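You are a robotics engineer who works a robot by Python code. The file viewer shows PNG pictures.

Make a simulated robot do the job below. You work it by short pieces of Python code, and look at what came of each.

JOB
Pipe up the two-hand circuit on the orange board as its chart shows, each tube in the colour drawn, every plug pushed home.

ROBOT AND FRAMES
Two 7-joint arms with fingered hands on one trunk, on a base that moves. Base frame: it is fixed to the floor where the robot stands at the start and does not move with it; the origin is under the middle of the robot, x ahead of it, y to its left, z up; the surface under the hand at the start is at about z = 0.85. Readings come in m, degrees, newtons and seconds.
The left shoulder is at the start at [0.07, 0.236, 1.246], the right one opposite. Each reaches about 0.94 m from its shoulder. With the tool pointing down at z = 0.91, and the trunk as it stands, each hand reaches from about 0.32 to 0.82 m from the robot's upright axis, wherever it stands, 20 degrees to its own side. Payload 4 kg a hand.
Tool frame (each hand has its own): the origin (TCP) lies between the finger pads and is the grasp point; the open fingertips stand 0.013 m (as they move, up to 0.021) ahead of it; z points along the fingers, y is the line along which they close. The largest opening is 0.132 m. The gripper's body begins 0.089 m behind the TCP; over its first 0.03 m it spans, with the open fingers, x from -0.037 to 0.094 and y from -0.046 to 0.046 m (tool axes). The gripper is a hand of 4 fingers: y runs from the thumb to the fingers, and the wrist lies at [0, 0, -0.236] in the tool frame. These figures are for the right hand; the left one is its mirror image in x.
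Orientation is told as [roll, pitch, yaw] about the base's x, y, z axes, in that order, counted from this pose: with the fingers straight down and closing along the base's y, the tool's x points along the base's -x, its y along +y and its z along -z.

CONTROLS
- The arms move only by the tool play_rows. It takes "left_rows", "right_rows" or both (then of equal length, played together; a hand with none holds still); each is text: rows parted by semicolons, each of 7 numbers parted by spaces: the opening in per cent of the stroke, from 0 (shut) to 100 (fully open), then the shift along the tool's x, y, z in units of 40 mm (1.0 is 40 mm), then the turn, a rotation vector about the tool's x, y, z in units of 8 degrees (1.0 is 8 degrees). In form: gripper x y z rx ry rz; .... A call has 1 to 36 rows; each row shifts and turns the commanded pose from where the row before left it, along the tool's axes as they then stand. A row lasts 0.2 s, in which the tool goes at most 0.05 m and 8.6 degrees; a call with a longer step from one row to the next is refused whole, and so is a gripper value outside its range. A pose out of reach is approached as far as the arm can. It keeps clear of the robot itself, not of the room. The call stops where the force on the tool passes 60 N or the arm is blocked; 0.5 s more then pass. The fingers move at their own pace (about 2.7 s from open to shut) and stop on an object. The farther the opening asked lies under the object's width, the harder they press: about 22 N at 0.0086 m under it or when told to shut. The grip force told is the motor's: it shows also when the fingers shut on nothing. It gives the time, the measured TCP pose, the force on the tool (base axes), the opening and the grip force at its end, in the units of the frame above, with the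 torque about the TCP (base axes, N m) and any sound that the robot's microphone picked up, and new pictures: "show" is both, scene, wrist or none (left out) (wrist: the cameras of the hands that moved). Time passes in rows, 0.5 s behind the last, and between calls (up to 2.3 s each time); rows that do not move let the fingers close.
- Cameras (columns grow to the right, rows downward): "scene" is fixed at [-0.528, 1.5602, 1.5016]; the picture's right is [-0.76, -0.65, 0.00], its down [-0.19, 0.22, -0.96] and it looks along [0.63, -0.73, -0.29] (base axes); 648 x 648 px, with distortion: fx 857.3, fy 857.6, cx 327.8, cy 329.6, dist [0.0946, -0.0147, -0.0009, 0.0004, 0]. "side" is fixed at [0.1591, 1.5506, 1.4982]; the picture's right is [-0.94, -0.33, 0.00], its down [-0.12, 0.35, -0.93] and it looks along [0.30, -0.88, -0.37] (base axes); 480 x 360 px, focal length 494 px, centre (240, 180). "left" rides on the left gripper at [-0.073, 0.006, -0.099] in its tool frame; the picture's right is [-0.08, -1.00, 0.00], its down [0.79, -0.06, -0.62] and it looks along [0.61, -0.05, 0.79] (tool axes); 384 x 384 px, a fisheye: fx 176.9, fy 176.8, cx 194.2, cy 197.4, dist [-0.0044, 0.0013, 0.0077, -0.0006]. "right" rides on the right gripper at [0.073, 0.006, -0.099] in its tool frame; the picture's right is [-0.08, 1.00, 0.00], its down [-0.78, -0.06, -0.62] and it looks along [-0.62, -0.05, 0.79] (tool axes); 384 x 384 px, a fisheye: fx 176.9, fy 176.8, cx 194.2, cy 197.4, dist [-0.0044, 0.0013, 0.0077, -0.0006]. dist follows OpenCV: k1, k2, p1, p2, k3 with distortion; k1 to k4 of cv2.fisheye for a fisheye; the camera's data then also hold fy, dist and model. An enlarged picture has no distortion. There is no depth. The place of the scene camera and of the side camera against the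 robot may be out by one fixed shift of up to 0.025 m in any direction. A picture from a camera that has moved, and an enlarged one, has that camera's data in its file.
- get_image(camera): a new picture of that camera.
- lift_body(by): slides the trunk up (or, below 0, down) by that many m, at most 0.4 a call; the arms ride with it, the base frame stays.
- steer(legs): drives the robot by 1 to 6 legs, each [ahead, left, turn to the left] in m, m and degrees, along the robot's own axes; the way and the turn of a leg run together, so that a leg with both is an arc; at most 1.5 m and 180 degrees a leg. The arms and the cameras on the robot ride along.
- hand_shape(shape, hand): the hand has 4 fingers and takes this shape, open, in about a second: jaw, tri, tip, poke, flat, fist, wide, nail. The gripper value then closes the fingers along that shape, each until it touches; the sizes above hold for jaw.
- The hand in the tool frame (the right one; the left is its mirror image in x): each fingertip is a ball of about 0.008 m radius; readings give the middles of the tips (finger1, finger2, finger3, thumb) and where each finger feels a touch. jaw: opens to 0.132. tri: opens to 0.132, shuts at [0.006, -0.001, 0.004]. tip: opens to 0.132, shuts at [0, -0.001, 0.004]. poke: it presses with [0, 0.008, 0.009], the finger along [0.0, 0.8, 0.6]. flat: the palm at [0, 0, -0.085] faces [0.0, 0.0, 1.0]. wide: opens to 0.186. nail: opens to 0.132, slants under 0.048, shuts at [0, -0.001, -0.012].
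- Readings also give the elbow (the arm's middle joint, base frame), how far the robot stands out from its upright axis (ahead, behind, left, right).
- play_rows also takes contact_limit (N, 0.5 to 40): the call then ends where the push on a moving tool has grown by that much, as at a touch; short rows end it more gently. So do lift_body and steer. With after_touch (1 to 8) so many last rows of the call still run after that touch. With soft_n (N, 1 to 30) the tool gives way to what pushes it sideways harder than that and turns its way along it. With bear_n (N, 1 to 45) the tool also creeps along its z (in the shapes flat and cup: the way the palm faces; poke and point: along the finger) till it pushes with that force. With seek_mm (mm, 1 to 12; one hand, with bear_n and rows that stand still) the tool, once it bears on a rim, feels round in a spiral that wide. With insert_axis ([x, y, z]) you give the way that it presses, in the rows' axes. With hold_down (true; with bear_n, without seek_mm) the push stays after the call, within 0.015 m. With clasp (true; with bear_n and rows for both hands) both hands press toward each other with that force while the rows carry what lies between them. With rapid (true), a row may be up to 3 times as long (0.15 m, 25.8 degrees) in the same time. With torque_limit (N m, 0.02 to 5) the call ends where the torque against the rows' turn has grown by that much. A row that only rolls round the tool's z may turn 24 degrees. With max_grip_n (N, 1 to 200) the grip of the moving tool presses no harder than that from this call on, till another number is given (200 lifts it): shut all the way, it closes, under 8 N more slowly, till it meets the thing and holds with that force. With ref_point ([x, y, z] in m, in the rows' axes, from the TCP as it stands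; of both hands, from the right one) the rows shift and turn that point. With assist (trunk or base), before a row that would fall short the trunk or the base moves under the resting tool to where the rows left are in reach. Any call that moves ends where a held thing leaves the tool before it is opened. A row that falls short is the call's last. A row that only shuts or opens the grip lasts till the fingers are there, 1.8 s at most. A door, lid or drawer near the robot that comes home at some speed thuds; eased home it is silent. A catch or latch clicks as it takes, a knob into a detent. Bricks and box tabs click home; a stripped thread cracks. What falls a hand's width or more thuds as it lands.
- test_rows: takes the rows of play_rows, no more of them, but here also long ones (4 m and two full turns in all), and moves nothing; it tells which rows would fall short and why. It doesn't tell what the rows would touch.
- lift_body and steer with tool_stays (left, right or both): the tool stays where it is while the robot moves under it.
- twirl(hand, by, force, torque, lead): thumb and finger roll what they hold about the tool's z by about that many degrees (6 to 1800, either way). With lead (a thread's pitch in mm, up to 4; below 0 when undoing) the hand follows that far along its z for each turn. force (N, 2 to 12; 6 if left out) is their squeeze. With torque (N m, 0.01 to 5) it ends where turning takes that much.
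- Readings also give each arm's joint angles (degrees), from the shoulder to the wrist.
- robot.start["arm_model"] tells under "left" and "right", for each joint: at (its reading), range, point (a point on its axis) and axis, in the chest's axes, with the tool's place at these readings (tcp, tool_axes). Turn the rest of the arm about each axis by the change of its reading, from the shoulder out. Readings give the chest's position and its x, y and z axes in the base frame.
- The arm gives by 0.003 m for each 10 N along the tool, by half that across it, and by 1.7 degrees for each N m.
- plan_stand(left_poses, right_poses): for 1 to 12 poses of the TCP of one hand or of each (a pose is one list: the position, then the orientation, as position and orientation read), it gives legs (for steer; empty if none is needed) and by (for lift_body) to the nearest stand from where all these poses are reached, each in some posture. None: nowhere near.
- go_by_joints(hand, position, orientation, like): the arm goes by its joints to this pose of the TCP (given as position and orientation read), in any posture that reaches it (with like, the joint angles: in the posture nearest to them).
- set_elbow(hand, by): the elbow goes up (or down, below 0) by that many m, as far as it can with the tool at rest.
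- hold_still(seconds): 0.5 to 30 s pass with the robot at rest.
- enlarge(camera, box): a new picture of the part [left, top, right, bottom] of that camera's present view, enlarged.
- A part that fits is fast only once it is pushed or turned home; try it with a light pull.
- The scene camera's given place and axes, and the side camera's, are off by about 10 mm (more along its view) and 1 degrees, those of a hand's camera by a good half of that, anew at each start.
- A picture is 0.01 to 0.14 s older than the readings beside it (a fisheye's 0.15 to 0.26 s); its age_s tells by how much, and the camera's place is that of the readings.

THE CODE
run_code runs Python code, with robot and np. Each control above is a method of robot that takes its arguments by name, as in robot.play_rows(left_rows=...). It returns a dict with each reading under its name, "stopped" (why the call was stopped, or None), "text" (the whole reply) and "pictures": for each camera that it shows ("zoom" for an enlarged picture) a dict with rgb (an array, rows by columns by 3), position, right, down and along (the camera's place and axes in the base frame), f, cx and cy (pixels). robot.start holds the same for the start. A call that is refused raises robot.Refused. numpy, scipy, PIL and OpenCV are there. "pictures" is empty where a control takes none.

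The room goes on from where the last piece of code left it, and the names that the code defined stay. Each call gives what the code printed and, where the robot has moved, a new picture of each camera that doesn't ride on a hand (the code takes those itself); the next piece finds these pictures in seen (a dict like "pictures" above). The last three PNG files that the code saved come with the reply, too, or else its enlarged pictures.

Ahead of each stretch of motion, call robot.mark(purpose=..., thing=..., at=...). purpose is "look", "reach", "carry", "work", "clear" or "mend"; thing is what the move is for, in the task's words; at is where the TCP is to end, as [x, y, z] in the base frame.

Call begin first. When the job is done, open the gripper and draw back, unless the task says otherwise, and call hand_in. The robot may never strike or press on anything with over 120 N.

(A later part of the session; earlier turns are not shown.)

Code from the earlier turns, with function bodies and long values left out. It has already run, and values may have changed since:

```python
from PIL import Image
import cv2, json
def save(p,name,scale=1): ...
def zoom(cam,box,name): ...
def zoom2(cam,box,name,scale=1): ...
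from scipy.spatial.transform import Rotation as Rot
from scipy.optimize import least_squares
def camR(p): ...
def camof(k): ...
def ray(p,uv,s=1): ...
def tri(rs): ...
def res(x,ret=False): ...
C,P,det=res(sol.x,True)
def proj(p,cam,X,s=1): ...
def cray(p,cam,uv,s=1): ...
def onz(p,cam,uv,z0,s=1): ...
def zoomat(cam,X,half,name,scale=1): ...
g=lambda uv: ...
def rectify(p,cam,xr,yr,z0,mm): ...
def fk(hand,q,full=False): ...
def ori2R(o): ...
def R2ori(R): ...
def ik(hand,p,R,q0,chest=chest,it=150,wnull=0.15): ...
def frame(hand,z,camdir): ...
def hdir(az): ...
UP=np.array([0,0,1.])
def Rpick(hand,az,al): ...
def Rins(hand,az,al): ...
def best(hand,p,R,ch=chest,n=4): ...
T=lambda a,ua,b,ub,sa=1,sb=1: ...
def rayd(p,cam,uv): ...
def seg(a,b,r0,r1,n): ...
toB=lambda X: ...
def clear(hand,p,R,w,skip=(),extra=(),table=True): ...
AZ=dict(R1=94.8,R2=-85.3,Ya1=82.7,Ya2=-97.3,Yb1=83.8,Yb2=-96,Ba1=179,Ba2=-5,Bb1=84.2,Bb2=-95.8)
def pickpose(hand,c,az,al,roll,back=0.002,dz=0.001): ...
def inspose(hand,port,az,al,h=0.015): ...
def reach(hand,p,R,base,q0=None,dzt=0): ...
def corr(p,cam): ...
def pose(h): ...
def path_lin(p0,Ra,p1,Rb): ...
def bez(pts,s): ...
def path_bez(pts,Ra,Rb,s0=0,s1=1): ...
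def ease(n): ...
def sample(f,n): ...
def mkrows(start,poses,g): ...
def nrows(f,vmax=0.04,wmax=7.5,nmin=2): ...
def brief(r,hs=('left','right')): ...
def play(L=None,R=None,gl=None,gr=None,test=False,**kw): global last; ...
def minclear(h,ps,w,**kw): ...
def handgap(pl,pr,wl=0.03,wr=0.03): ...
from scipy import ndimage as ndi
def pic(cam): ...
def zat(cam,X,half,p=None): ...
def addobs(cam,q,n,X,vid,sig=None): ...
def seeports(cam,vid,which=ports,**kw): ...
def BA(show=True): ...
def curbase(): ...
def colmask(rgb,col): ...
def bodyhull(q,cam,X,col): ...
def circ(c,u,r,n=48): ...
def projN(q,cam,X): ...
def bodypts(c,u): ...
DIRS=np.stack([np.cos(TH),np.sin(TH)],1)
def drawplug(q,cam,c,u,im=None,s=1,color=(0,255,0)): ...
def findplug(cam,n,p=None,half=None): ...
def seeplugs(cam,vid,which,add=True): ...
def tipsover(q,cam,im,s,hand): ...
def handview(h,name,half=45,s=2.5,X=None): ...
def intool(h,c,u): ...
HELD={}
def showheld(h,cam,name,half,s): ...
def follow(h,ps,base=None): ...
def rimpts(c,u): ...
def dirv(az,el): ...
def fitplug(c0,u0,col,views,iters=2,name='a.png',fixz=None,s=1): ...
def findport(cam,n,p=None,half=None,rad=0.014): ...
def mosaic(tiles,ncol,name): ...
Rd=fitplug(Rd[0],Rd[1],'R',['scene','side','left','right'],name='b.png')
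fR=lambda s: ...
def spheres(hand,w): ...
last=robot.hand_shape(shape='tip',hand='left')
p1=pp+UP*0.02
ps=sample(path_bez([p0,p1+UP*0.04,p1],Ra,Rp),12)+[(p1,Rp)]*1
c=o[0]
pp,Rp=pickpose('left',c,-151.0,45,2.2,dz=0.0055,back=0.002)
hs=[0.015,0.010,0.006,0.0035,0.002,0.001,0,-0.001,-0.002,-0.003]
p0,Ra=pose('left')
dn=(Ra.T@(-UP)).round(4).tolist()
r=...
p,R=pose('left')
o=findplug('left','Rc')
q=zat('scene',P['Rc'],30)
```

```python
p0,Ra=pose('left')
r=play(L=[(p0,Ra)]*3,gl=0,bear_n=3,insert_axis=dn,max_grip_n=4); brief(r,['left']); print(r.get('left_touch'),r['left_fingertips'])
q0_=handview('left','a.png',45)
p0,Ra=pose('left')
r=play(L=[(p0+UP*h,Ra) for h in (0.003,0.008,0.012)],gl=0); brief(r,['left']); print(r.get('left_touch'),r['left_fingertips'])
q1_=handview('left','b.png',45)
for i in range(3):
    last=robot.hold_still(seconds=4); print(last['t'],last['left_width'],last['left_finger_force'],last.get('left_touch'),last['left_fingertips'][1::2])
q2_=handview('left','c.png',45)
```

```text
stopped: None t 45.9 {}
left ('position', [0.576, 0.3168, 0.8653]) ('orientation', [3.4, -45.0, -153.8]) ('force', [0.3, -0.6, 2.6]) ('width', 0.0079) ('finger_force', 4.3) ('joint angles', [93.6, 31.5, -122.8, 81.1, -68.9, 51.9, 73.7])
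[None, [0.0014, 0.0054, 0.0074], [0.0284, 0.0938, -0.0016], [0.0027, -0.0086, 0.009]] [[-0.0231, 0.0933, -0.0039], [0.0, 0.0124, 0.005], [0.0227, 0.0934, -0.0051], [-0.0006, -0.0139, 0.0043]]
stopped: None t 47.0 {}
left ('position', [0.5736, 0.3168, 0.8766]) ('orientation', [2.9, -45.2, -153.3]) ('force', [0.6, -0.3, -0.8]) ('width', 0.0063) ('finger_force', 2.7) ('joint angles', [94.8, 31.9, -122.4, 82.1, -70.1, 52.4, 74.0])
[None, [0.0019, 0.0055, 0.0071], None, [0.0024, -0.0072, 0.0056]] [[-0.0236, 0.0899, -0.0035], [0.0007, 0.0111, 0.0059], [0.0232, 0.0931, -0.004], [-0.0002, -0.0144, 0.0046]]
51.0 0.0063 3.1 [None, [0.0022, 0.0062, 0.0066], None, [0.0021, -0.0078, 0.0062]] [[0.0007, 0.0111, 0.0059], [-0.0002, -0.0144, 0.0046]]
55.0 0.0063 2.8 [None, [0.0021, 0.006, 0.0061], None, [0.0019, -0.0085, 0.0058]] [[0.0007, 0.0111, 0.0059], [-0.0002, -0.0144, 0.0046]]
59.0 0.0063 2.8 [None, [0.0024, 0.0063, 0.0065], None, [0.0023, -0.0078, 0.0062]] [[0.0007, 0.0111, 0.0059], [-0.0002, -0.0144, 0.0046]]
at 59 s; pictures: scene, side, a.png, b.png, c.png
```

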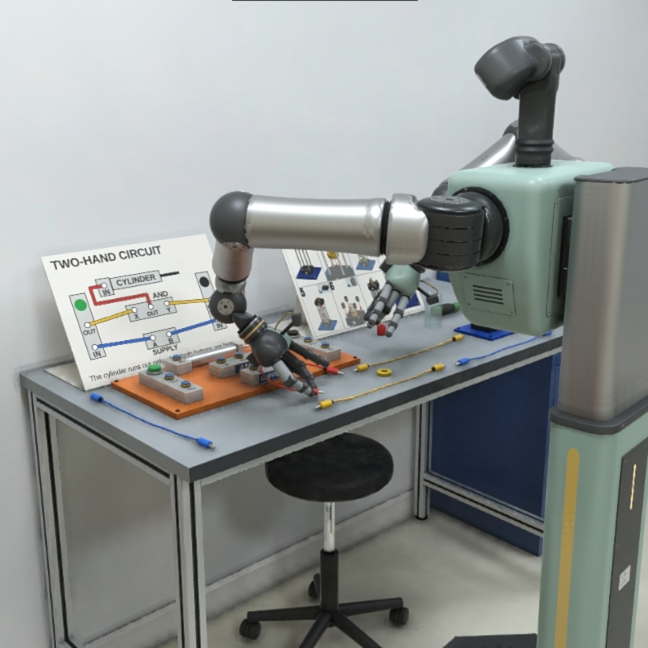

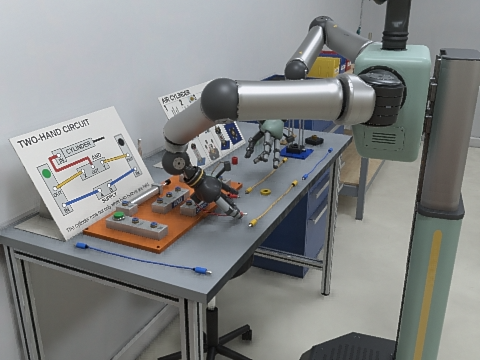

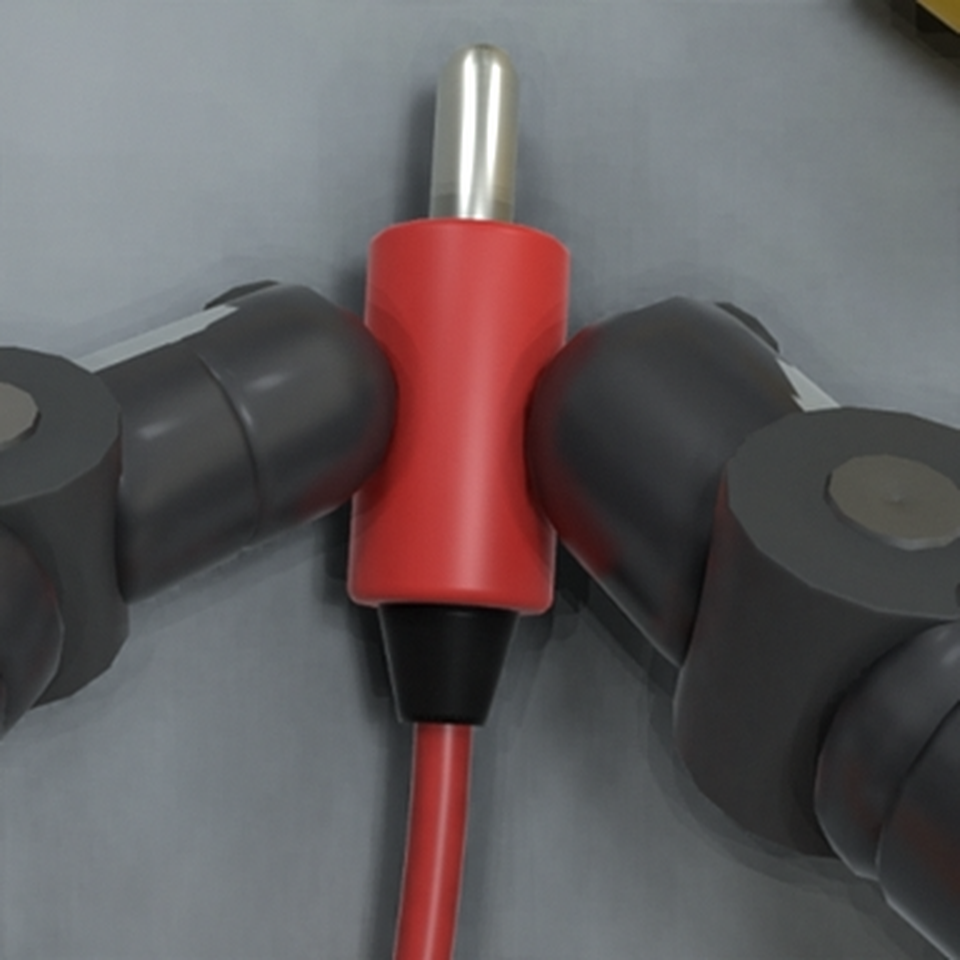

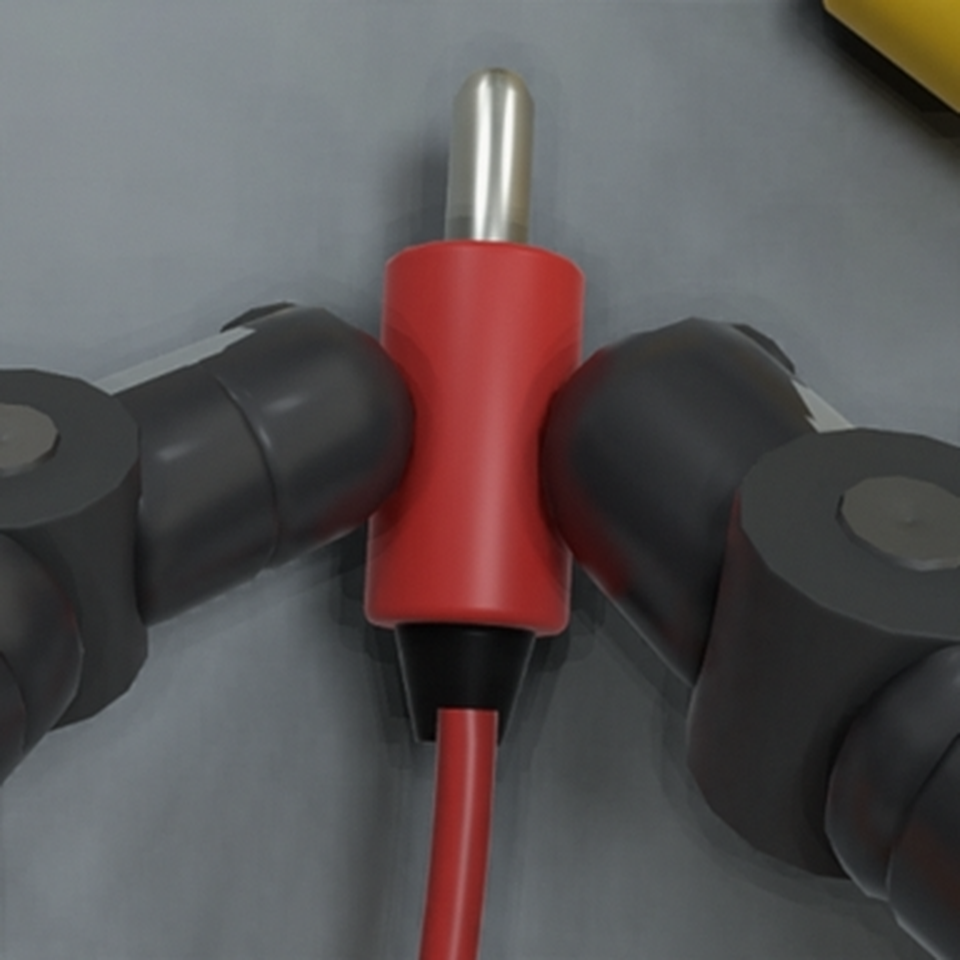

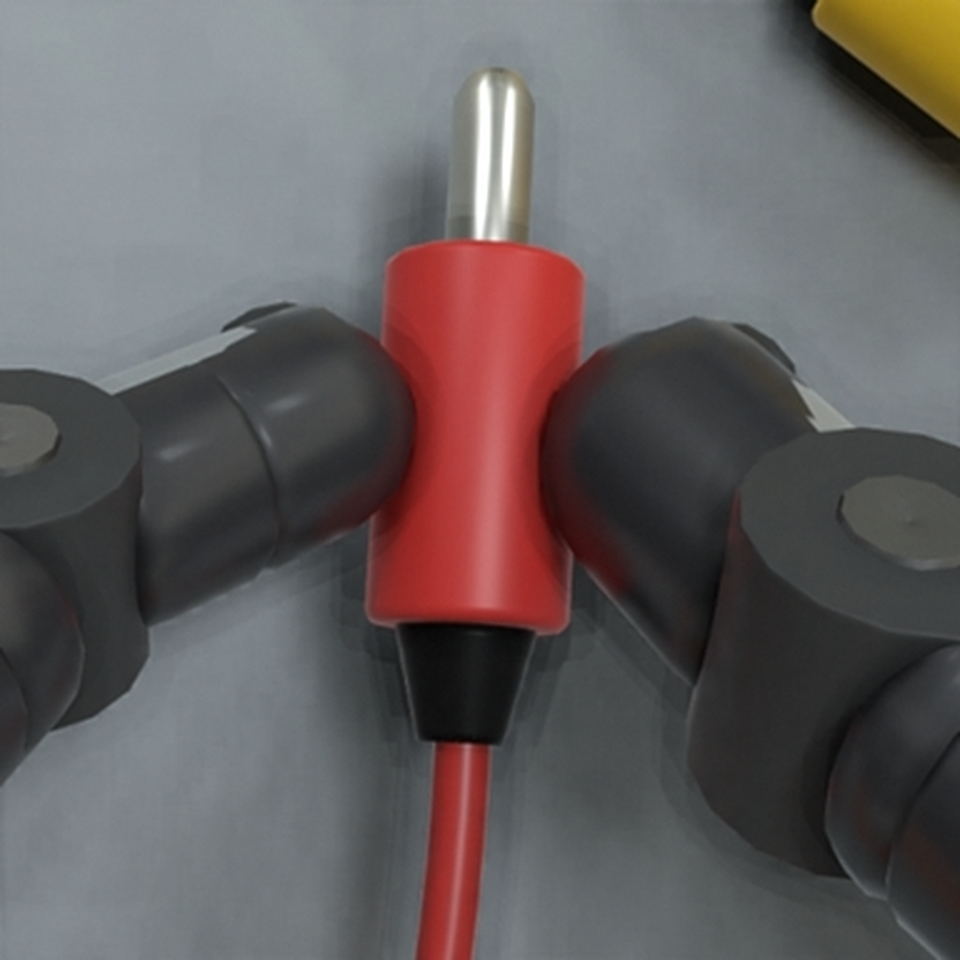

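```python
for nm,q in (('lift',q1_),('later',q2_)):
    m=colmask(q['rgb'],'R'); row=m[165:190]; print(nm,row.sum(1).min(), m[110:120].sum(1).mean(), m[238:245].sum(1).mean())
p0,Ra=pose('left')
c,u,_=fitplug(p0+Ra@np.array([0.003,-0.001,0.009]),Ra@np.array([-0.70,0.04,0.71]),'R',['left','scene','side','right'])
HELD['left']=intool('left',c,u); print(HELD['left'])
Rtop=Rpick('left',-125,33); hang=np.array([0.618,0.178,0]); topxy=hang+0.068*hdir(-125)
pA=topxy+UP*1.172
fL=path_bez([p0,p0+[0,-0.01,0.13],pA+[0,0.02,-0.1],pA],Ra,Rtop)
PL=sample(fL,14)+[(pA+UP*h,Rtop) for h in (0.005,0.010,0.014,0.018,0.022,0.026,0.030,0.035,0.041,0.048,0.055,0.06)]
print(min(handgap(a,pose('right'),0.008,0.04) for a in PL),follow('left',PL))
print(play(L=PL,gl=0,test=True))
```

```text
lift 66 79.7 81.28571428571429
later 65 79.9 81.0
plug [0.5676 0.3178 0.8665] az -113.6 el 8.9
(array([ 0.0033, -0.0043,  0.0104]), array([-0.6445,  0.6099,  0.4611]))
(43, 'idle2', 'back') ([14, 14, 15, 15, 17, 18, 20, 21, 22, 22, 22, 22, 22, 21, 21, 21, 21, 21, 21, 21, 21, 20, 20, 20, 20, 20], array([105.,  34., -80.,  93., -64.,  61., 143.]))
every row is in reach
left fingertips at the last pose, as now bent (base frame): [[0.648, 0.061, 1.252], [0.585, 0.11, 1.228], [0.661, 0.081, 1.213], [0.564, 0.127, 1.229]]
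at 59 s; pictures: scene, side, a.png
```

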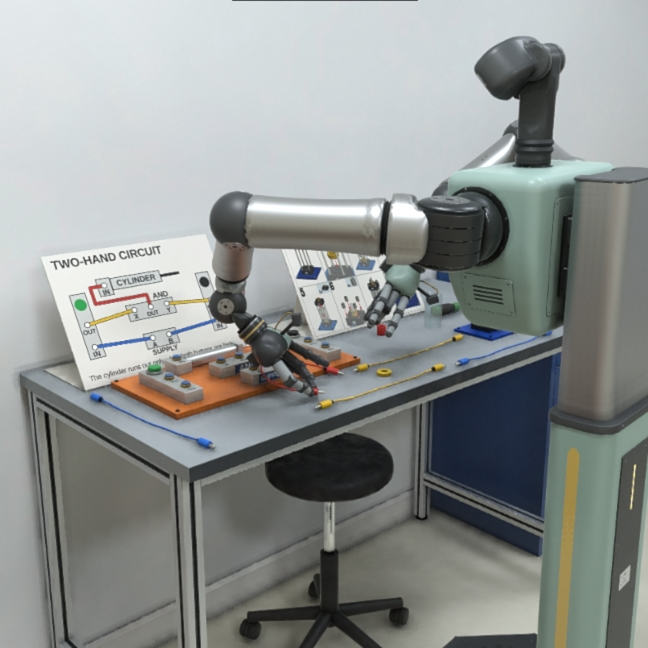

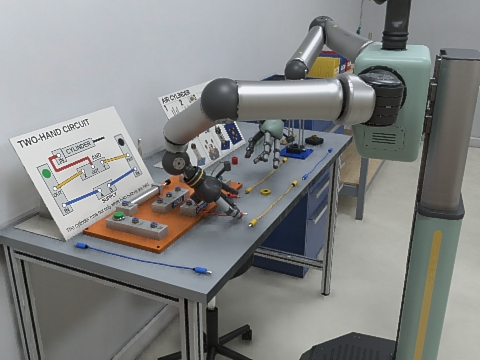

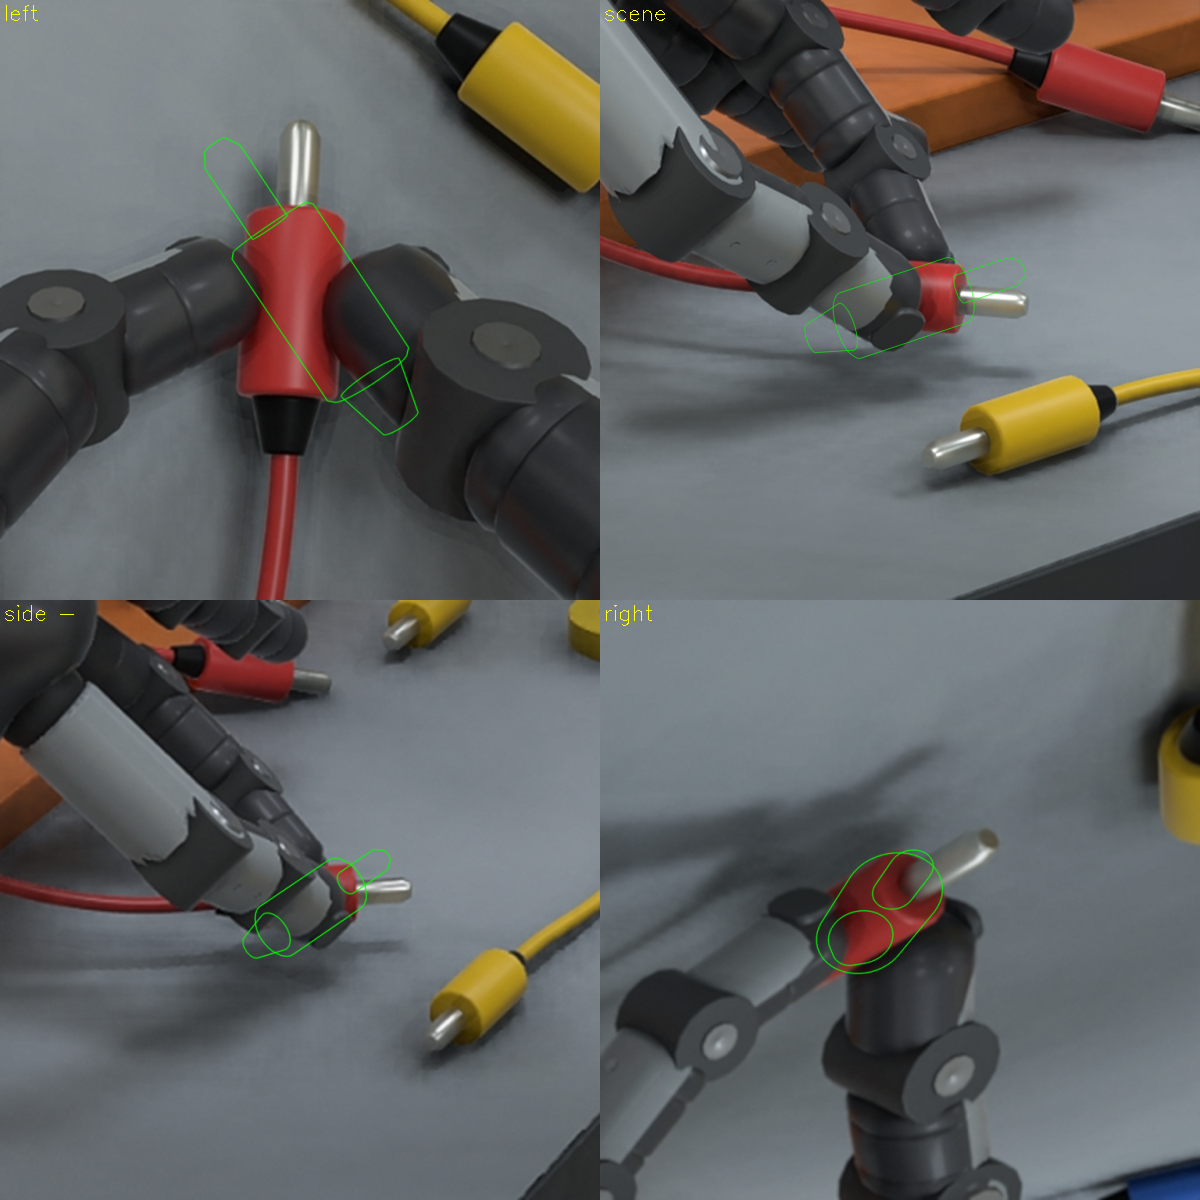

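```python
def fitheld(h,col,name='a.png',prior=None,sp=0.06,show=True):
    p,R=pose(h); c0,u0=prior or HELD[h]; c=p+R@c0; u=R@u0
    q=zat(h,c,50); m=colmask(q['rgb'],col)
    box=np.zeros(m.shape,np.uint8); cv2.fillConvexPoly(box,cv2.convexHull(projN(q,h,np.vstack([circ(c+u*s*0.0175,u,0.011) for s in (1,-1)])).astype(np.int32)),1)
    m=cv2.morphologyEx((m&(box>0)).astype(np.uint8),cv2.MORPH_OPEN,np.ones((3,3),np.uint8)); lb,n=ndi.label(m)
    m=lb==1+np.argmax([(lb==i).sum() for i in range(1,n+1)])
    hull=cv2.convexHull(np.argwhere(m)[:,::-1].astype(np.float32))[:,0]; so_=(hull@DIRS.T).max(0)+0.3
    a=R[:,1]-u*(R[:,1]@u); a/=np.linalg.norm(a); b=np.cross(u,a)
    def un(x): v=u+a*x[3]+b*x[4]; return x[:3],v/np.linalg.norm(v)
    f=lambda x: np.r_[((projN(q,h,bodypts(*un(x)))@DIRS.T).max(0)-so_)/0.7,x[3]/0.2,x[4]/sp]
    s=least_squares(f,np.r_[c,0,0],x_scale=[.001]*3+[.02]*2,loss='soft_l1'); cc,uu=un(s.x)
    if show: Image.fromarray(drawplug(q,h,cc,uu,s=2.2)).save(name)
    ct,ut=intool(h,cc,uu); print('held',h,(ct*1000).round(1),ut.round(3),'alpha %.1f skew %.1f'%(np.degrees(np.arctan2(abs(ut[0]),ut[2])),np.degrees(np.arcsin(ut[1]))),'rms %.2f'%np.sqrt(np.mean(s.fun[:-2]**2)))
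    return ct,ut
HELD['left']=fitheld('left','R',prior=(np.array([0.003,-0.001,0.009]),np.array([-0.707,0.0,0.707])))
robot.mark(purpose='carry',thing='red tube (lift it so the other plug hangs for the right hand)',at=PL[-1][0].tolist())
r=play(L=PL,gl=0); brief(r,['left']); print(r.get('left_touch'),r['left_fingertips'])
fitheld('left','R',name='b.png')
q=zat('scene',np.array([0.62,0.18,1.04]),130); save(q,'c.png',1.4)
```

```text
held left [ 2.5 -0.3  8. ] [-0.714  0.02   0.7  ] alpha 45.6 skew 1.2 rms 7.29
stopped: stopped in row 3 (left hand): the held thing left the tool; the commanded pose is now the measured one t 60.0 {}
left ('position', [0.5754, 0.3143, 0.8974]) ('orientation', [3.0, -45.6, -151.8]) ('force', [0.3, 0.7, 0.6]) ('width', 0.0001) ('finger_force', 2.8) ('joint angles', [96.0, 33.5, -120.1, 83.6, -71.9, 52.9, 75.7])
None [[-0.0227, 0.0992, -0.0092], [-0.001, 0.0061, 0.0062], [0.0222, 0.098, -0.0084], [0.0003, -0.0092, 0.0046]]
held left [ 947.7 -182.6  982.9] [-0.664 -0.091  0.742] alpha 41.9 skew -5.2 rms 1.14
at 61 s; pictures: scene, side, a.png, b.png, c.png
```

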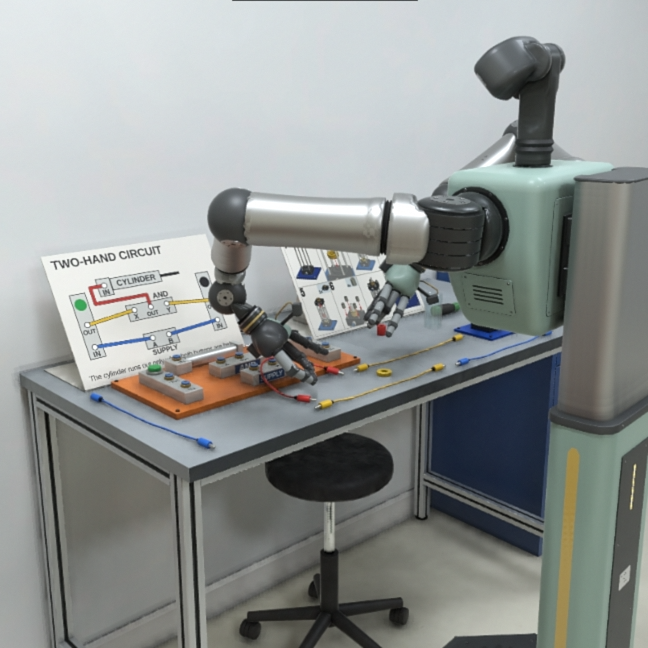

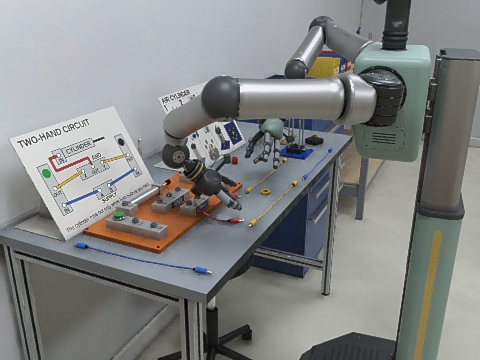

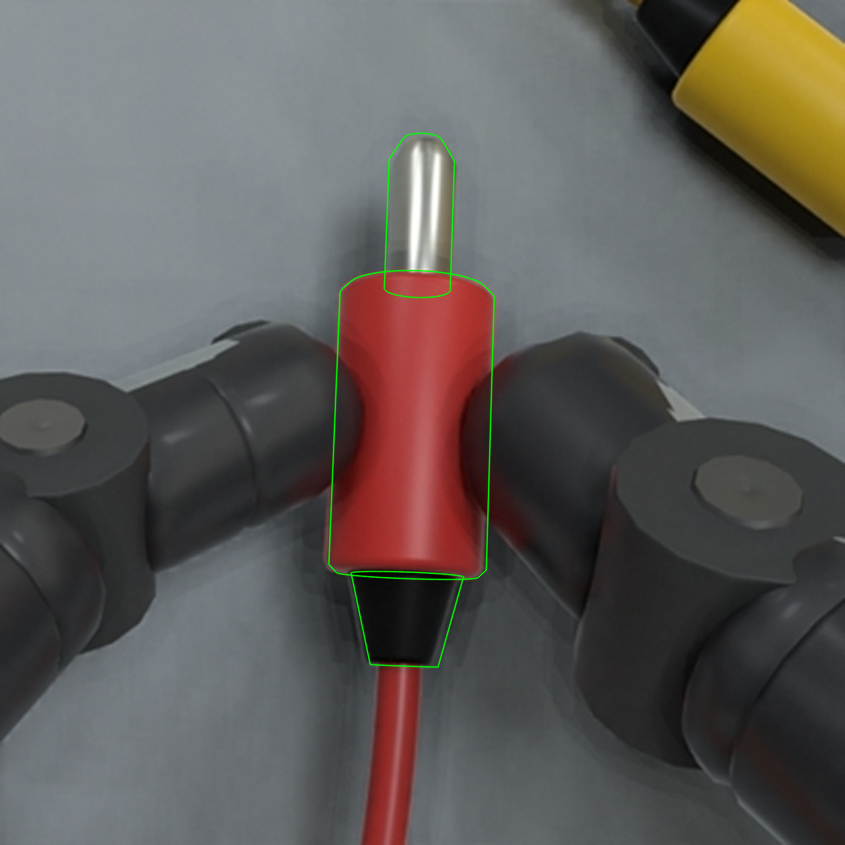

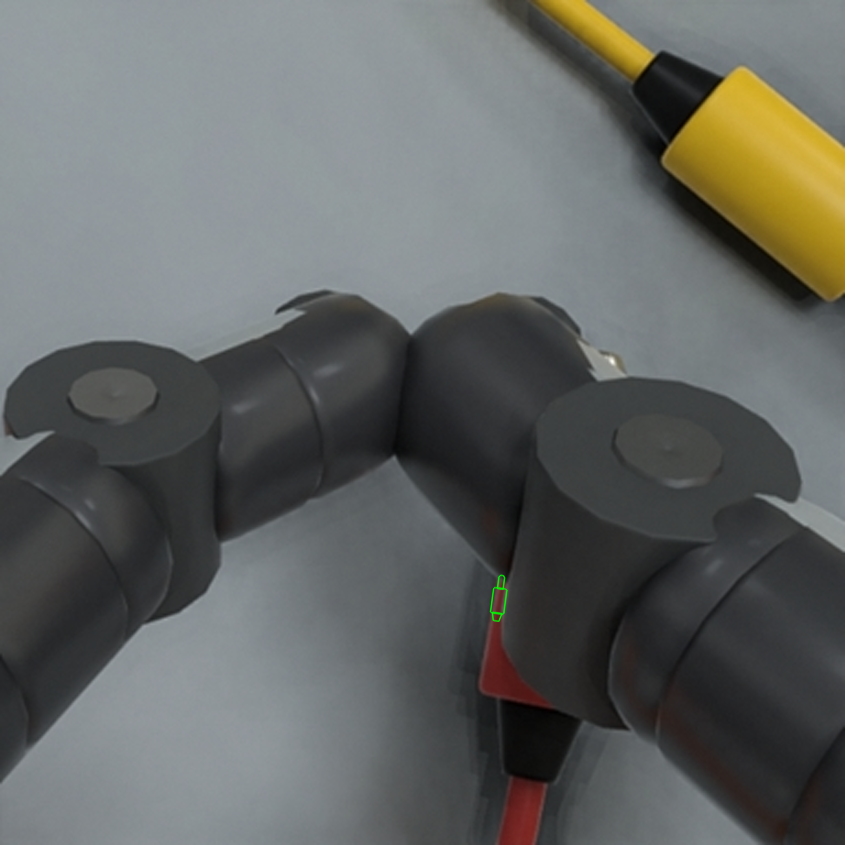

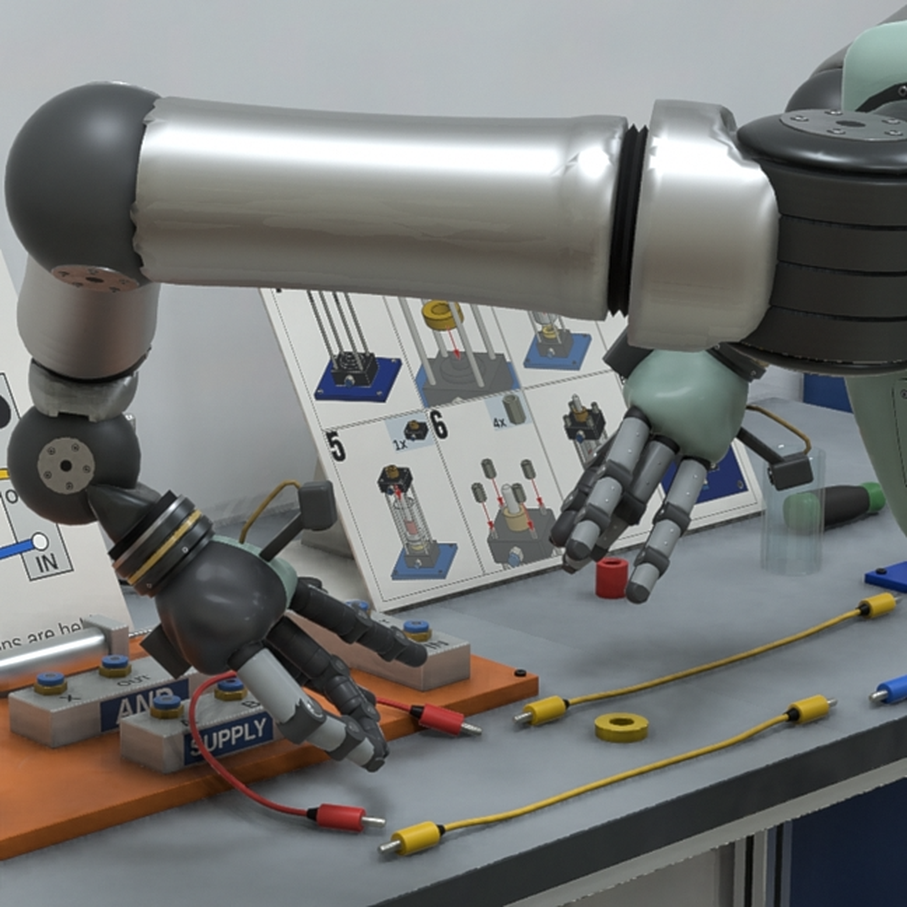

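```python
Rc=fitplug(np.array([0.562,0.335,0.8577]),hdir(-140),'R',['scene','side','right'],name='a.png',fixz=0.8577)
Rd=fitplug(Rd[0],Rd[1],'R',['scene','side','right'],name='b.png')
SH={'left':'tip','right':'tip'}
_sph=spheres
def spheres(hand,w,shape=None):
    if (shape or SH[hand])=='tip': return _sph(hand,w)
    S,lab=_sph('right',w); m=(lab!='tip')&(lab!='act'); S=list(S[m]); lab=list(lab[m]); e=max(w-0.010,0)/2
    for tip,dip,pip,base,rr in (((0,0.013+e,-0.011),(0,0.037+e,-0.019),(0,0.053+0.6*e,-0.047),(0,0.03,-0.085),0.0),((0,-0.015-e,-0.013),(0,-0.034-e,-0.025),(0,-0.053-0.6*e,-0.05),(0,-0.03,-0.085),0.0012)):
        S+=[np.r_[tip,0.0085+rr]]; lab+=['tip']
        a=seg(dip,pip,0.012+rr,0.013+rr,4)+seg(pip,base,0.012+rr,0.012+rr,4); S+=a; lab+=['act']*len(a)
    S=np.array(S)
    if hand=='left': S[:,0]*=-1
    return S,np.array(lab)
NP=np.array([0,-0.001,-0.012])
def nailpose(hand,c,az,s,back=0.002,dz=0.003,roll=0):
    R=frame(hand,-UP,s*hdir(az)); Rr=Rot.from_rotvec(hdir(az)*np.radians(roll)).as_matrix()
    if (Rr@R)[2,1]<0: Rr=Rr.T
    R=Rr@R; return np.array(c)-hdir(az)*back+UP*dz-R@NP,R
def horpose(hand,port,az,tilt=0,h=0.017):
    R=Rpick(hand,az,tilt+1e-6); return P[port]+UP*h-R@(NP+[0,0,0.0025]),R
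P['Rc']=Rc[0]; AZ['Rc']=np.degrees(np.arctan2(Rc[1][1],Rc[1][0]))
SH={'left':'nail','right':'nail'}
seeds=[[50,30,-60,90,-40,0,60],[70,10,-80,70,-50,-30,0],[60,30,-60,100,-50,0,150],[0,0,-30,100,30,-30,100],[100,40,-110,100,-60,30,-100],[-8,-9,-49,114,68,-39,55]]
def reach2(h,p,R,base):
    o=[reach(h,p,R,base,q0=s) for s in seeds]; o.sort(key=lambda a:-a[0]); return int(o[0][0]),o[0][1].round(0)
for h,n,s in [('left','Rc',1),('right','Rc',1),('right','Yb2',-1),('right','Ya2',-1),('right','Bb2',-1),('left','Ya1',-1),('left','Ba1',-1),('left','Bb1',-1)]:
    p,R=nailpose(h,P[n],AZ[n],s); print(h,n,s,clear(h,p,R,0.024),reach2(h,p,R,curbase()))
for h,n,azs in [('right','K_OUT',(30,45,60)),('right','K_IN',(10,30,50)),('left','G_OUT',(-40,-55,-70)),('left','G_IN',(-20,-40,-60))]:
    for az in azs:
        p,R=horpose(h,n,az); print(h,n,az,clear(h,p,R,0.01,skip=[n],extra=[n[0]+'_OUT'] if n.endswith('IN') else []),reach2(h,p,R,curbase()))
```

```text
plug [0.574  0.3366 0.8578] az -157.7 el -0.0
plug [0.6362 0.1727 0.8625] az -140.9 el -27.8
left Rc 1 [(np.float64(0.0), 'table', 'idle'), (np.float64(11.5), 'board', 'idle'), (np.float64(36.0), 'SUP', 'idle')] (13, array([  95.,   41., -113.,  117.,  -71.,   -5.,   97.]))
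right Rc 1 [(np.float64(0.0), 'table', 'idle'), (np.float64(57.1), 'board', 'act'), (np.float64(70.1), 'SUP', 'act')] (-8, array([  90.,  -22., -108.,   65.,  -74.,    8.,   66.]))
right Yb2 -1 [(np.float64(-0.0), 'table', 'idle'), (np.float64(2.1), 'glass', 'idle'), (np.float64(11.9), 'rods', 'back')] (6, array([ 84.,  69., -99., 113., -78.,  -7., 139.]))
right Ya2 -1 [(np.float64(-0.1), 'table', 'idle'), (np.float64(63.9), 'ring', 'idle'), (np.float64(74.0), 'board', 'idle')] (5, array([ 100.,   32., -121.,  134.,  -66.,  -11., -166.]))
right Bb2 -1 [(np.float64(-9.9), 'plate', 'idle'), (np.float64(-2.0), 'cap', 'idle'), (np.float64(-0.2), 'table', 'idle')] (28, array([ 21., 108., -55., 115., -54.,   2., 110.]))
left Ya1 -1 [(np.float64(-0.2), 'table', 'idle'), (np.float64(33.0), 'board', 'idle'), (np.float64(54.0), 'SUP', 'idle')] (7, array([  90.,   44., -109.,  127.,  -75.,  -10.,  165.]))
left Ba1 -1 [(np.float64(-0.3), 'table', 'idle'), (np.float64(99.5), 'board', 'cam'), (np.float64(118.1), 'G', 'cam')] (9, array([  92.,   78., -108.,  105.,  -74.,   -3., -155.]))
left Bb1 -1 [(np.float64(-0.2), 'table', 'idle'), (np.float64(137.9), 'ring', 'idle'), (np.float64(139.6), 'plate', 'cam')] (-18, array([  17.,  -22.,  -63.,   89.,   12., -114.,   49.]))
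right K_OUT 30 [(np.float64(-5.7), 'board', 'back'), (np.float64(-4.6), 'K', 'palm'), (np.float64(4.9), 'K_IN', 'act')] (42, array([ 12.,  28., -47., 102.,  15.,  -7., 117.]))
right K_OUT 45 [(np.float64(3.9), 'K_IN', 'act'), (np.float64(5.5), 'table', 'back'), (np.float64(6.7), 'board', 'back')] (46, array([ 15.,  31., -41.,  97.,  -5.,   5., 123.]))
right K_OUT 60 [(np.float64(-2.2), 'K', 'idle2'), (np.float64(4.3), 'K_IN', 'act'), (np.float64(5.5), 'table', 'back')] (47, array([ 23.,  32., -39.,  88., -23.,  20., 124.]))
right K_IN 10 [(np.float64(-1.2), 'ring', 'back'), (np.float64(5.5), 'table', 'back'), (np.float64(17.6), 'K', 'act')] (36, array([  5.,  18., -58., 107.,  48., -13.,  96.]))
right K_IN 30 [(np.float64(5.5), 'table', 'back'), (np.float64(6.3), 'board', 'back'), (np.float64(16.7), 'K', 'act')] (34, array([  7.,  32., -52., 110.,  22.,  -9., 113.]))
right K_IN 50 [(np.float64(4.1), 'K', 'idle2'), (np.float64(5.5), 'table', 'back'), (np.float64(10.9), 'board', 'back')] (39, array([  2.,  25., -24., 104., -23.,   5., 114.]))
left G_OUT -40 [(np.float64(-5.9), 'board', 'back'), (np.float64(-5.0), 'G', 'palm'), (np.float64(4.9), 'G_IN', 'act')] (47, array([ 11.,  43.,  -6.,  73., -36.,  33., 120.]))
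left G_OUT -55 [(np.float64(3.9), 'G_IN', 'act'), (np.float64(5.5), 'table', 'back'), (np.float64(6.6), 'board', 'back')] (45, array([ 33.,  50., -35.,  54., -38.,  56., 120.]))
left G_OUT -70 [(np.float64(-0.4), 'G', 'idle2'), (np.float64(1.4), 'green', 'idle2'), (np.float64(4.3), 'G_IN', 'act')] (23, array([ 58.,  41., -77.,  25., -28.,  88., 127.]))
left G_IN -20 [(np.float64(5.6), 'table', 'back'), (np.float64(16.9), 'G', 'act'), (np.float64(20.9), 'board', 'idle')] (44, array([-13.,  34.,   8., 100., -17.,  12., 123.]))
left G_IN -40 [(np.float64(5.6), 'table', 'back'), (np.float64(7.7), 'board', 'back'), (np.float64(16.7), 'G', 'act')] (48, array([ -2.,  43.,   4.,  84., -36.,  32., 121.]))
left G_IN -60 [(np.float64(5.6), 'table', 'back'), (np.float64(10.6), 'G', 'idle2'), (np.float64(11.4), 'board', 'back')] (47, array([ 24.,  57., -34.,  64., -36.,  61., 122.]))
at 61 s; pictures: a.png, b.png
```

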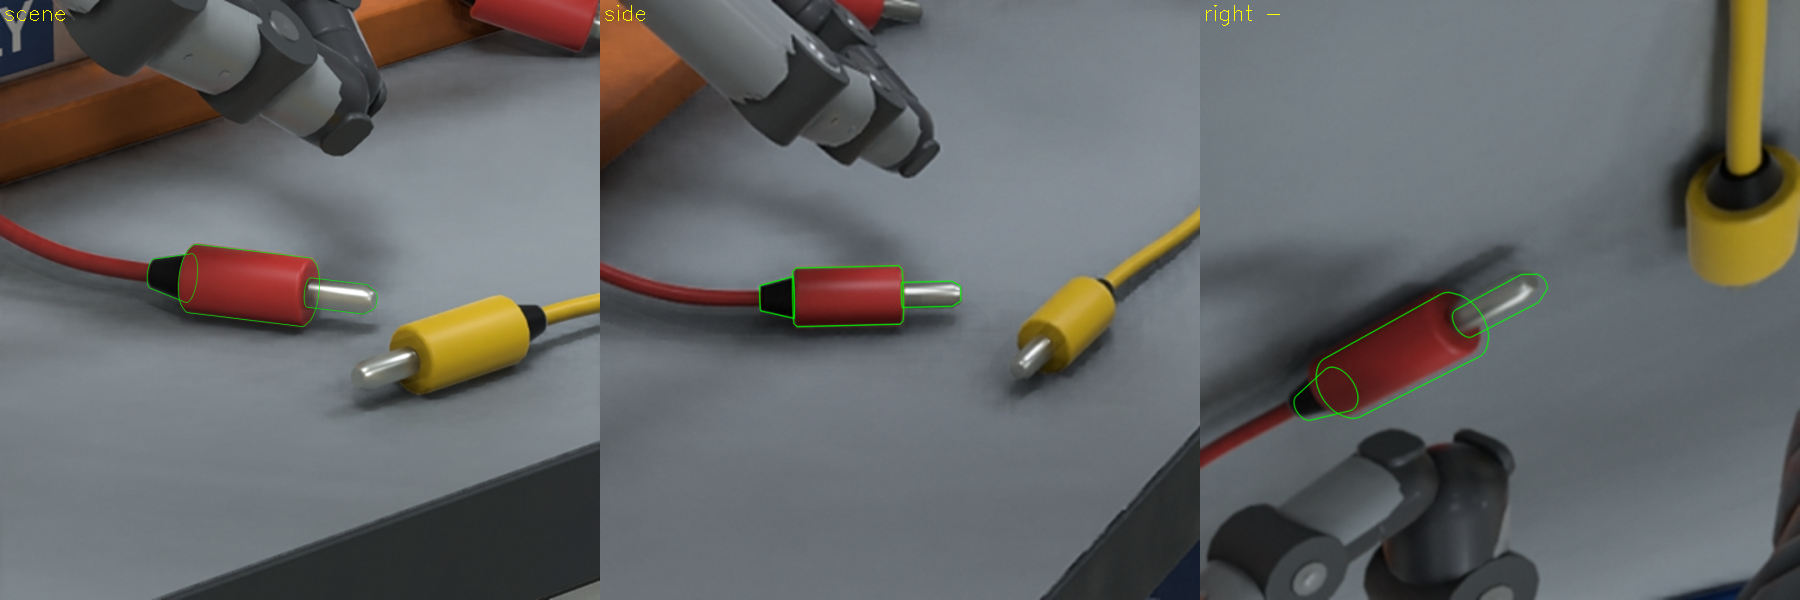

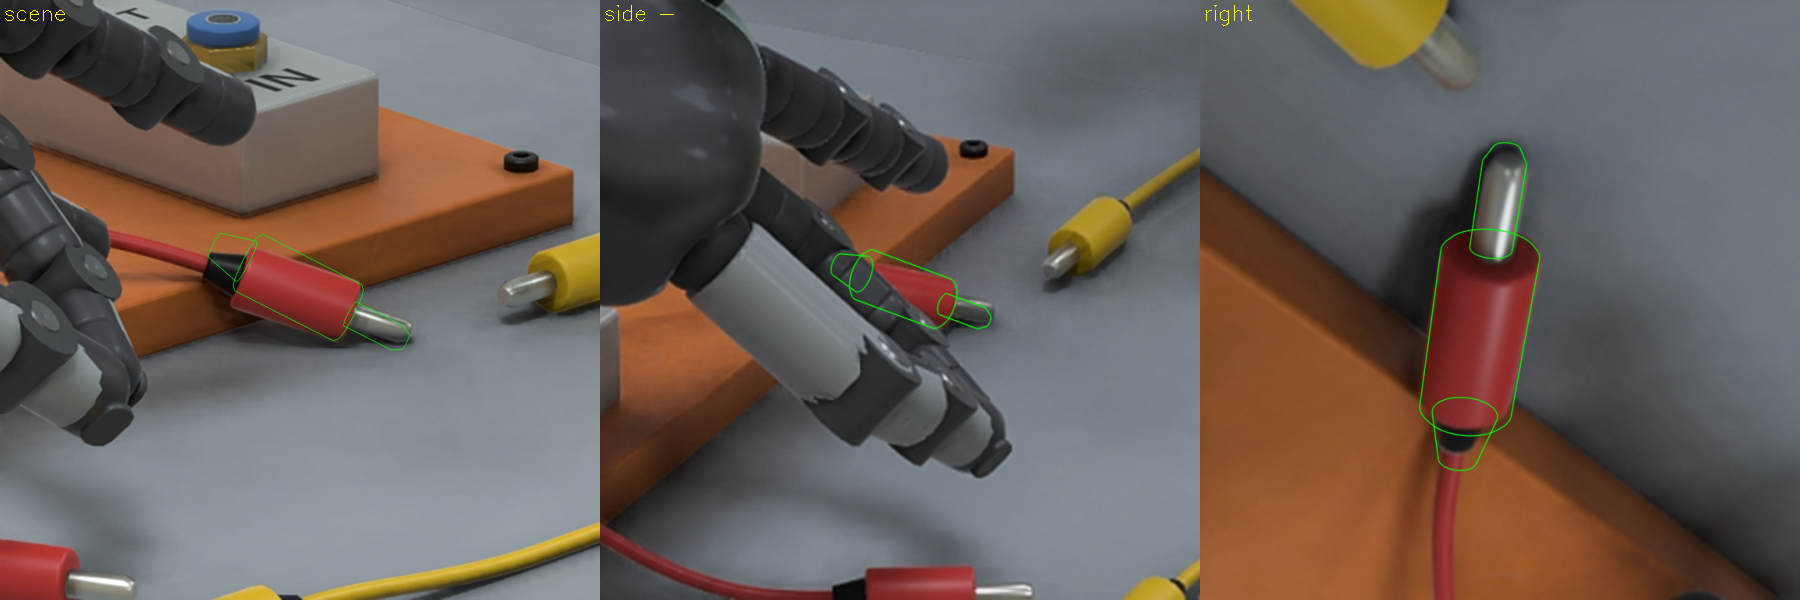

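```python
SH={'left':'nail','right':'tip'}
pp,Rp=nailpose('left',P['Rc'],AZ['Rc'],1,roll=0.8); print(pp,R2ori(Rp),clear('left',pp,Rp,0.024))
p0,Ra=pose('left'); p1=pp+UP*0.022
ps=sample(path_bez([p0,(p0+p1)/2+UP*0.03,p1],Ra,Rp),12)+[(p1,Rp)]*2
print(minclear('left',ps,0.06),min(handgap(a,pose('right'),0.06,0.04) for a in ps))
tt=play(L=ps,gl=18,test=True); print(tt)
robot.mark(purpose='mend',thing='red tube: take its plug again, straight from above',at=pp.tolist())
last=robot.hand_shape(shape='nail',hand='left')
r=play(L=ps,gl=18); brief(r,['left']); print(r['left_fingertips'])
o=findplug('left','Rc'); print(o[0],o[1],o[4],o[5]); save(pic('left'),'a.png',2); Image.fromarray(o[3]).save('b.png')
```

```text
[0.5763 0.3363 0.8489] [   0.8       0.     -157.7308] [(np.float64(1.5), 'table', 'idle'), (np.float64(11.5), 'board', 'idle'), (np.float64(36.0), 'SUP', 'idle')]
(np.float64(20.2), 'board', 'idle', 11) (94, 'idle', 'idle')
every row is in reach
left fingertips at the last pose, as now bent (base frame): [[0.59, 0.24, 0.877], [0.578, 0.331, 0.864], [0.633, 0.255, 0.878], [0.572, 0.344, 0.866]]
stopped: None t 64.5 {}
left ('position', [0.5754, 0.335, 0.8719]) ('orientation', [0.8, -0.2, -157.7]) ('force', [-0.2, -0.2, -0.3]) ('width', 0.0253) ('finger_force', 0.0) ('joint angles', [103.4, 40.5, -118.2, 121.5, -67.3, -1.4, 100.7])
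[[-0.0232, 0.1006, -0.0101], [0.0004, 0.0186, -0.0109], [0.0233, 0.1008, -0.0095], [-0.0002, -0.0234, -0.0123]]
[0.574  0.3358 0.8578] -157.7030744179769 0.7619049576484371 1.8396066183930446
at 65 s; pictures: scene, side, a.png, b.png
```

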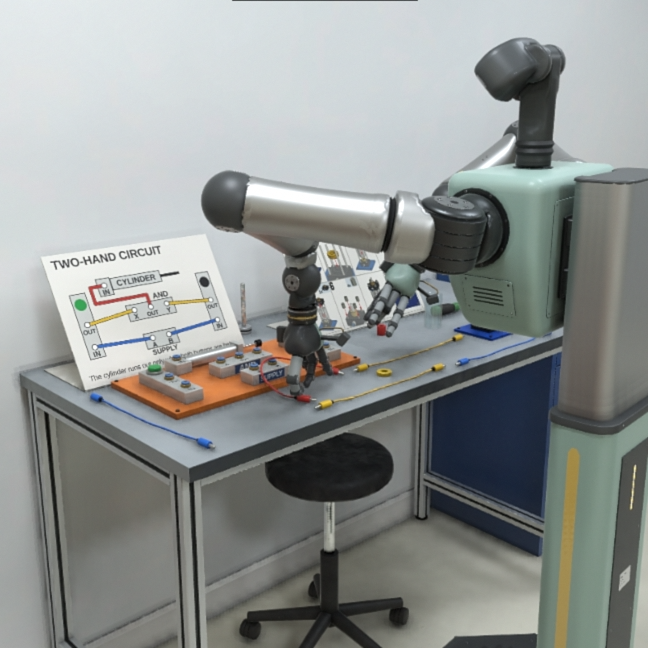

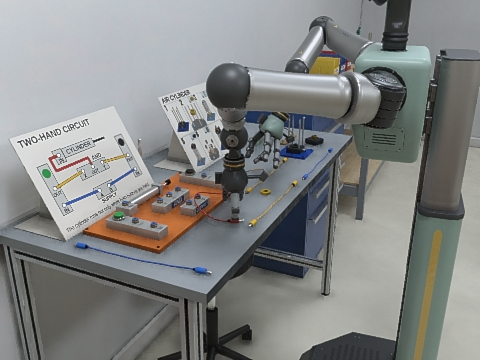

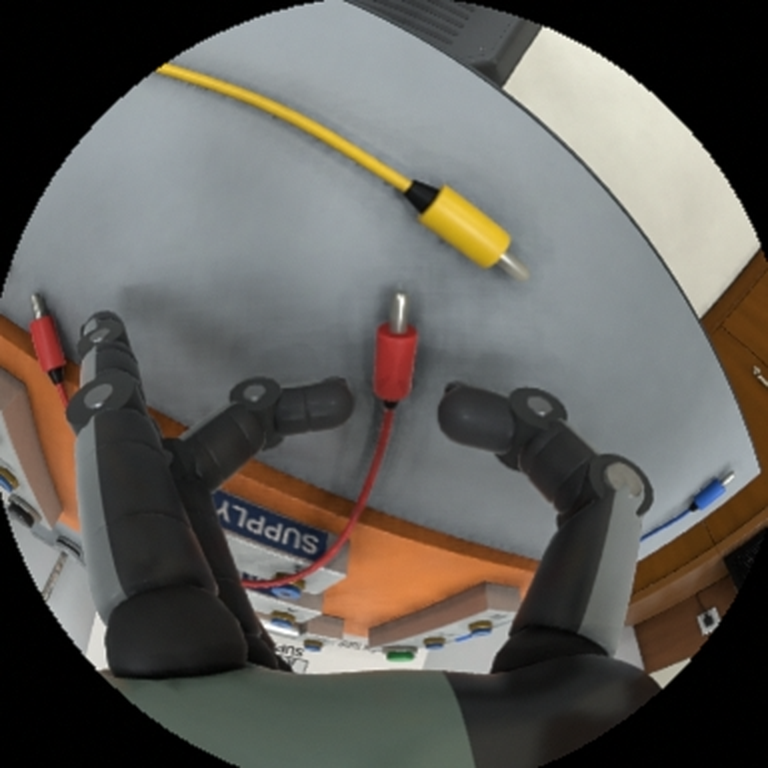

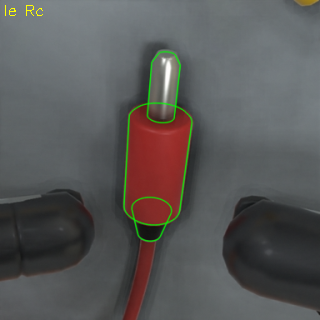

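```python
c=(o[0]+P['Rc'])/2
pp,Rp=nailpose('left',c,-157.7,1,roll=0.8,back=0.001)
hs=[0.016,0.010,0.006,0.004,0.002,0.001,0,-0.001,-0.002,-0.003]
r=play(L=[(pp+UP*h,Rp) for h in hs],gl=18,contact_limit=2.5); brief(r,['left']); print(pp,r.get('left_touch'))
p0,Ra=pose('left')
r=play(L=[(p0,Ra)]*3,gl=18,bear_n=3); brief(r,['left']); print(r.get('left_touch'),r['left_fingertips'])
p0,Ra=pose('left')
r=play(L=[(p0,Ra)]*3,gl=0,bear_n=3,max_grip_n=5); brief(r,['left']); print(r.get('left_touch'),r['left_fingertips'])
HELD['left']=fitheld('left','R',prior=(np.array([-0.001,-0.001,-0.009]),np.array([-1.0,0.0,0.0])))
q=zat('scene',P['Rc'],30); save(q,'b.png',1.4)
q=zat('right',P['Rc'],22); save(q,'c.png',2.2)
```

```text
stopped: stopped in row 10 (left hand): the force on the tool changed by as much as was asked; the commanded pose now lies on the row's line, as far along as the tool got t 67.2 {}
left ('position', [0.5754, 0.3368, 0.8475]) ('orientation', [0.6, 0.1, -157.7]) ('force', [0.3, -0.3, -0.1]) ('width', 0.0242) ('finger_force', 0.0) ('joint angles', [100.8, 39.4, -120.3, 119.8, -64.9, -4.5, 99.7])
[0.5753 0.3355 0.8489] [None, None, None, [0.0005, -0.0216, -0.0024]]
stopped: None t 68.0 {}
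left ('position', [0.5754, 0.336, 0.8469]) ('orientation', [0.6, 0.2, -157.7]) ('force', [0.7, 1.4, 3.3]) ('width', 0.0243) ('finger_force', 0.2) ('joint angles', [100.7, 39.3, -120.3, 119.5, -64.9, -4.6, 99.6])
[None, None, None, [0.0001, -0.022, -0.0043]] [[-0.0232, 0.1006, -0.0101], [-0.0011, 0.0199, -0.0113], [0.0223, 0.0999, -0.0098], [0.0004, -0.0212, -0.0127]]
stopped: None t 69.3 {}
left ('position', [0.5763, 0.335, 0.8469]) ('orientation', [1.0, 0.4, -157.7]) ('force', [0.7, -1.9, 2.3]) ('width', 0.0118) ('finger_force', 4.9) ('joint angles', [100.6, 39.5, -120.2, 119.6, -64.6, -4.6, 99.5])
[[-0.0228, 0.0982, -0.0021], [0.0002, 0.0055, -0.0116], [0.0236, 0.0982, -0.0008], [0.0006, -0.0091, -0.0123]] [[-0.0233, 0.0985, -0.0077], [0.0001, 0.0126, -0.0122], [0.0226, 0.0978, -0.0081], [0.0004, -0.0165, -0.0126]]
held left [ -4.8   0.  -13.5] [-0.999  0.01   0.046] alpha 87.4 skew 0.6 rms 3.39
at 69 s; pictures: scene, side, a.png, b.png, c.png
```

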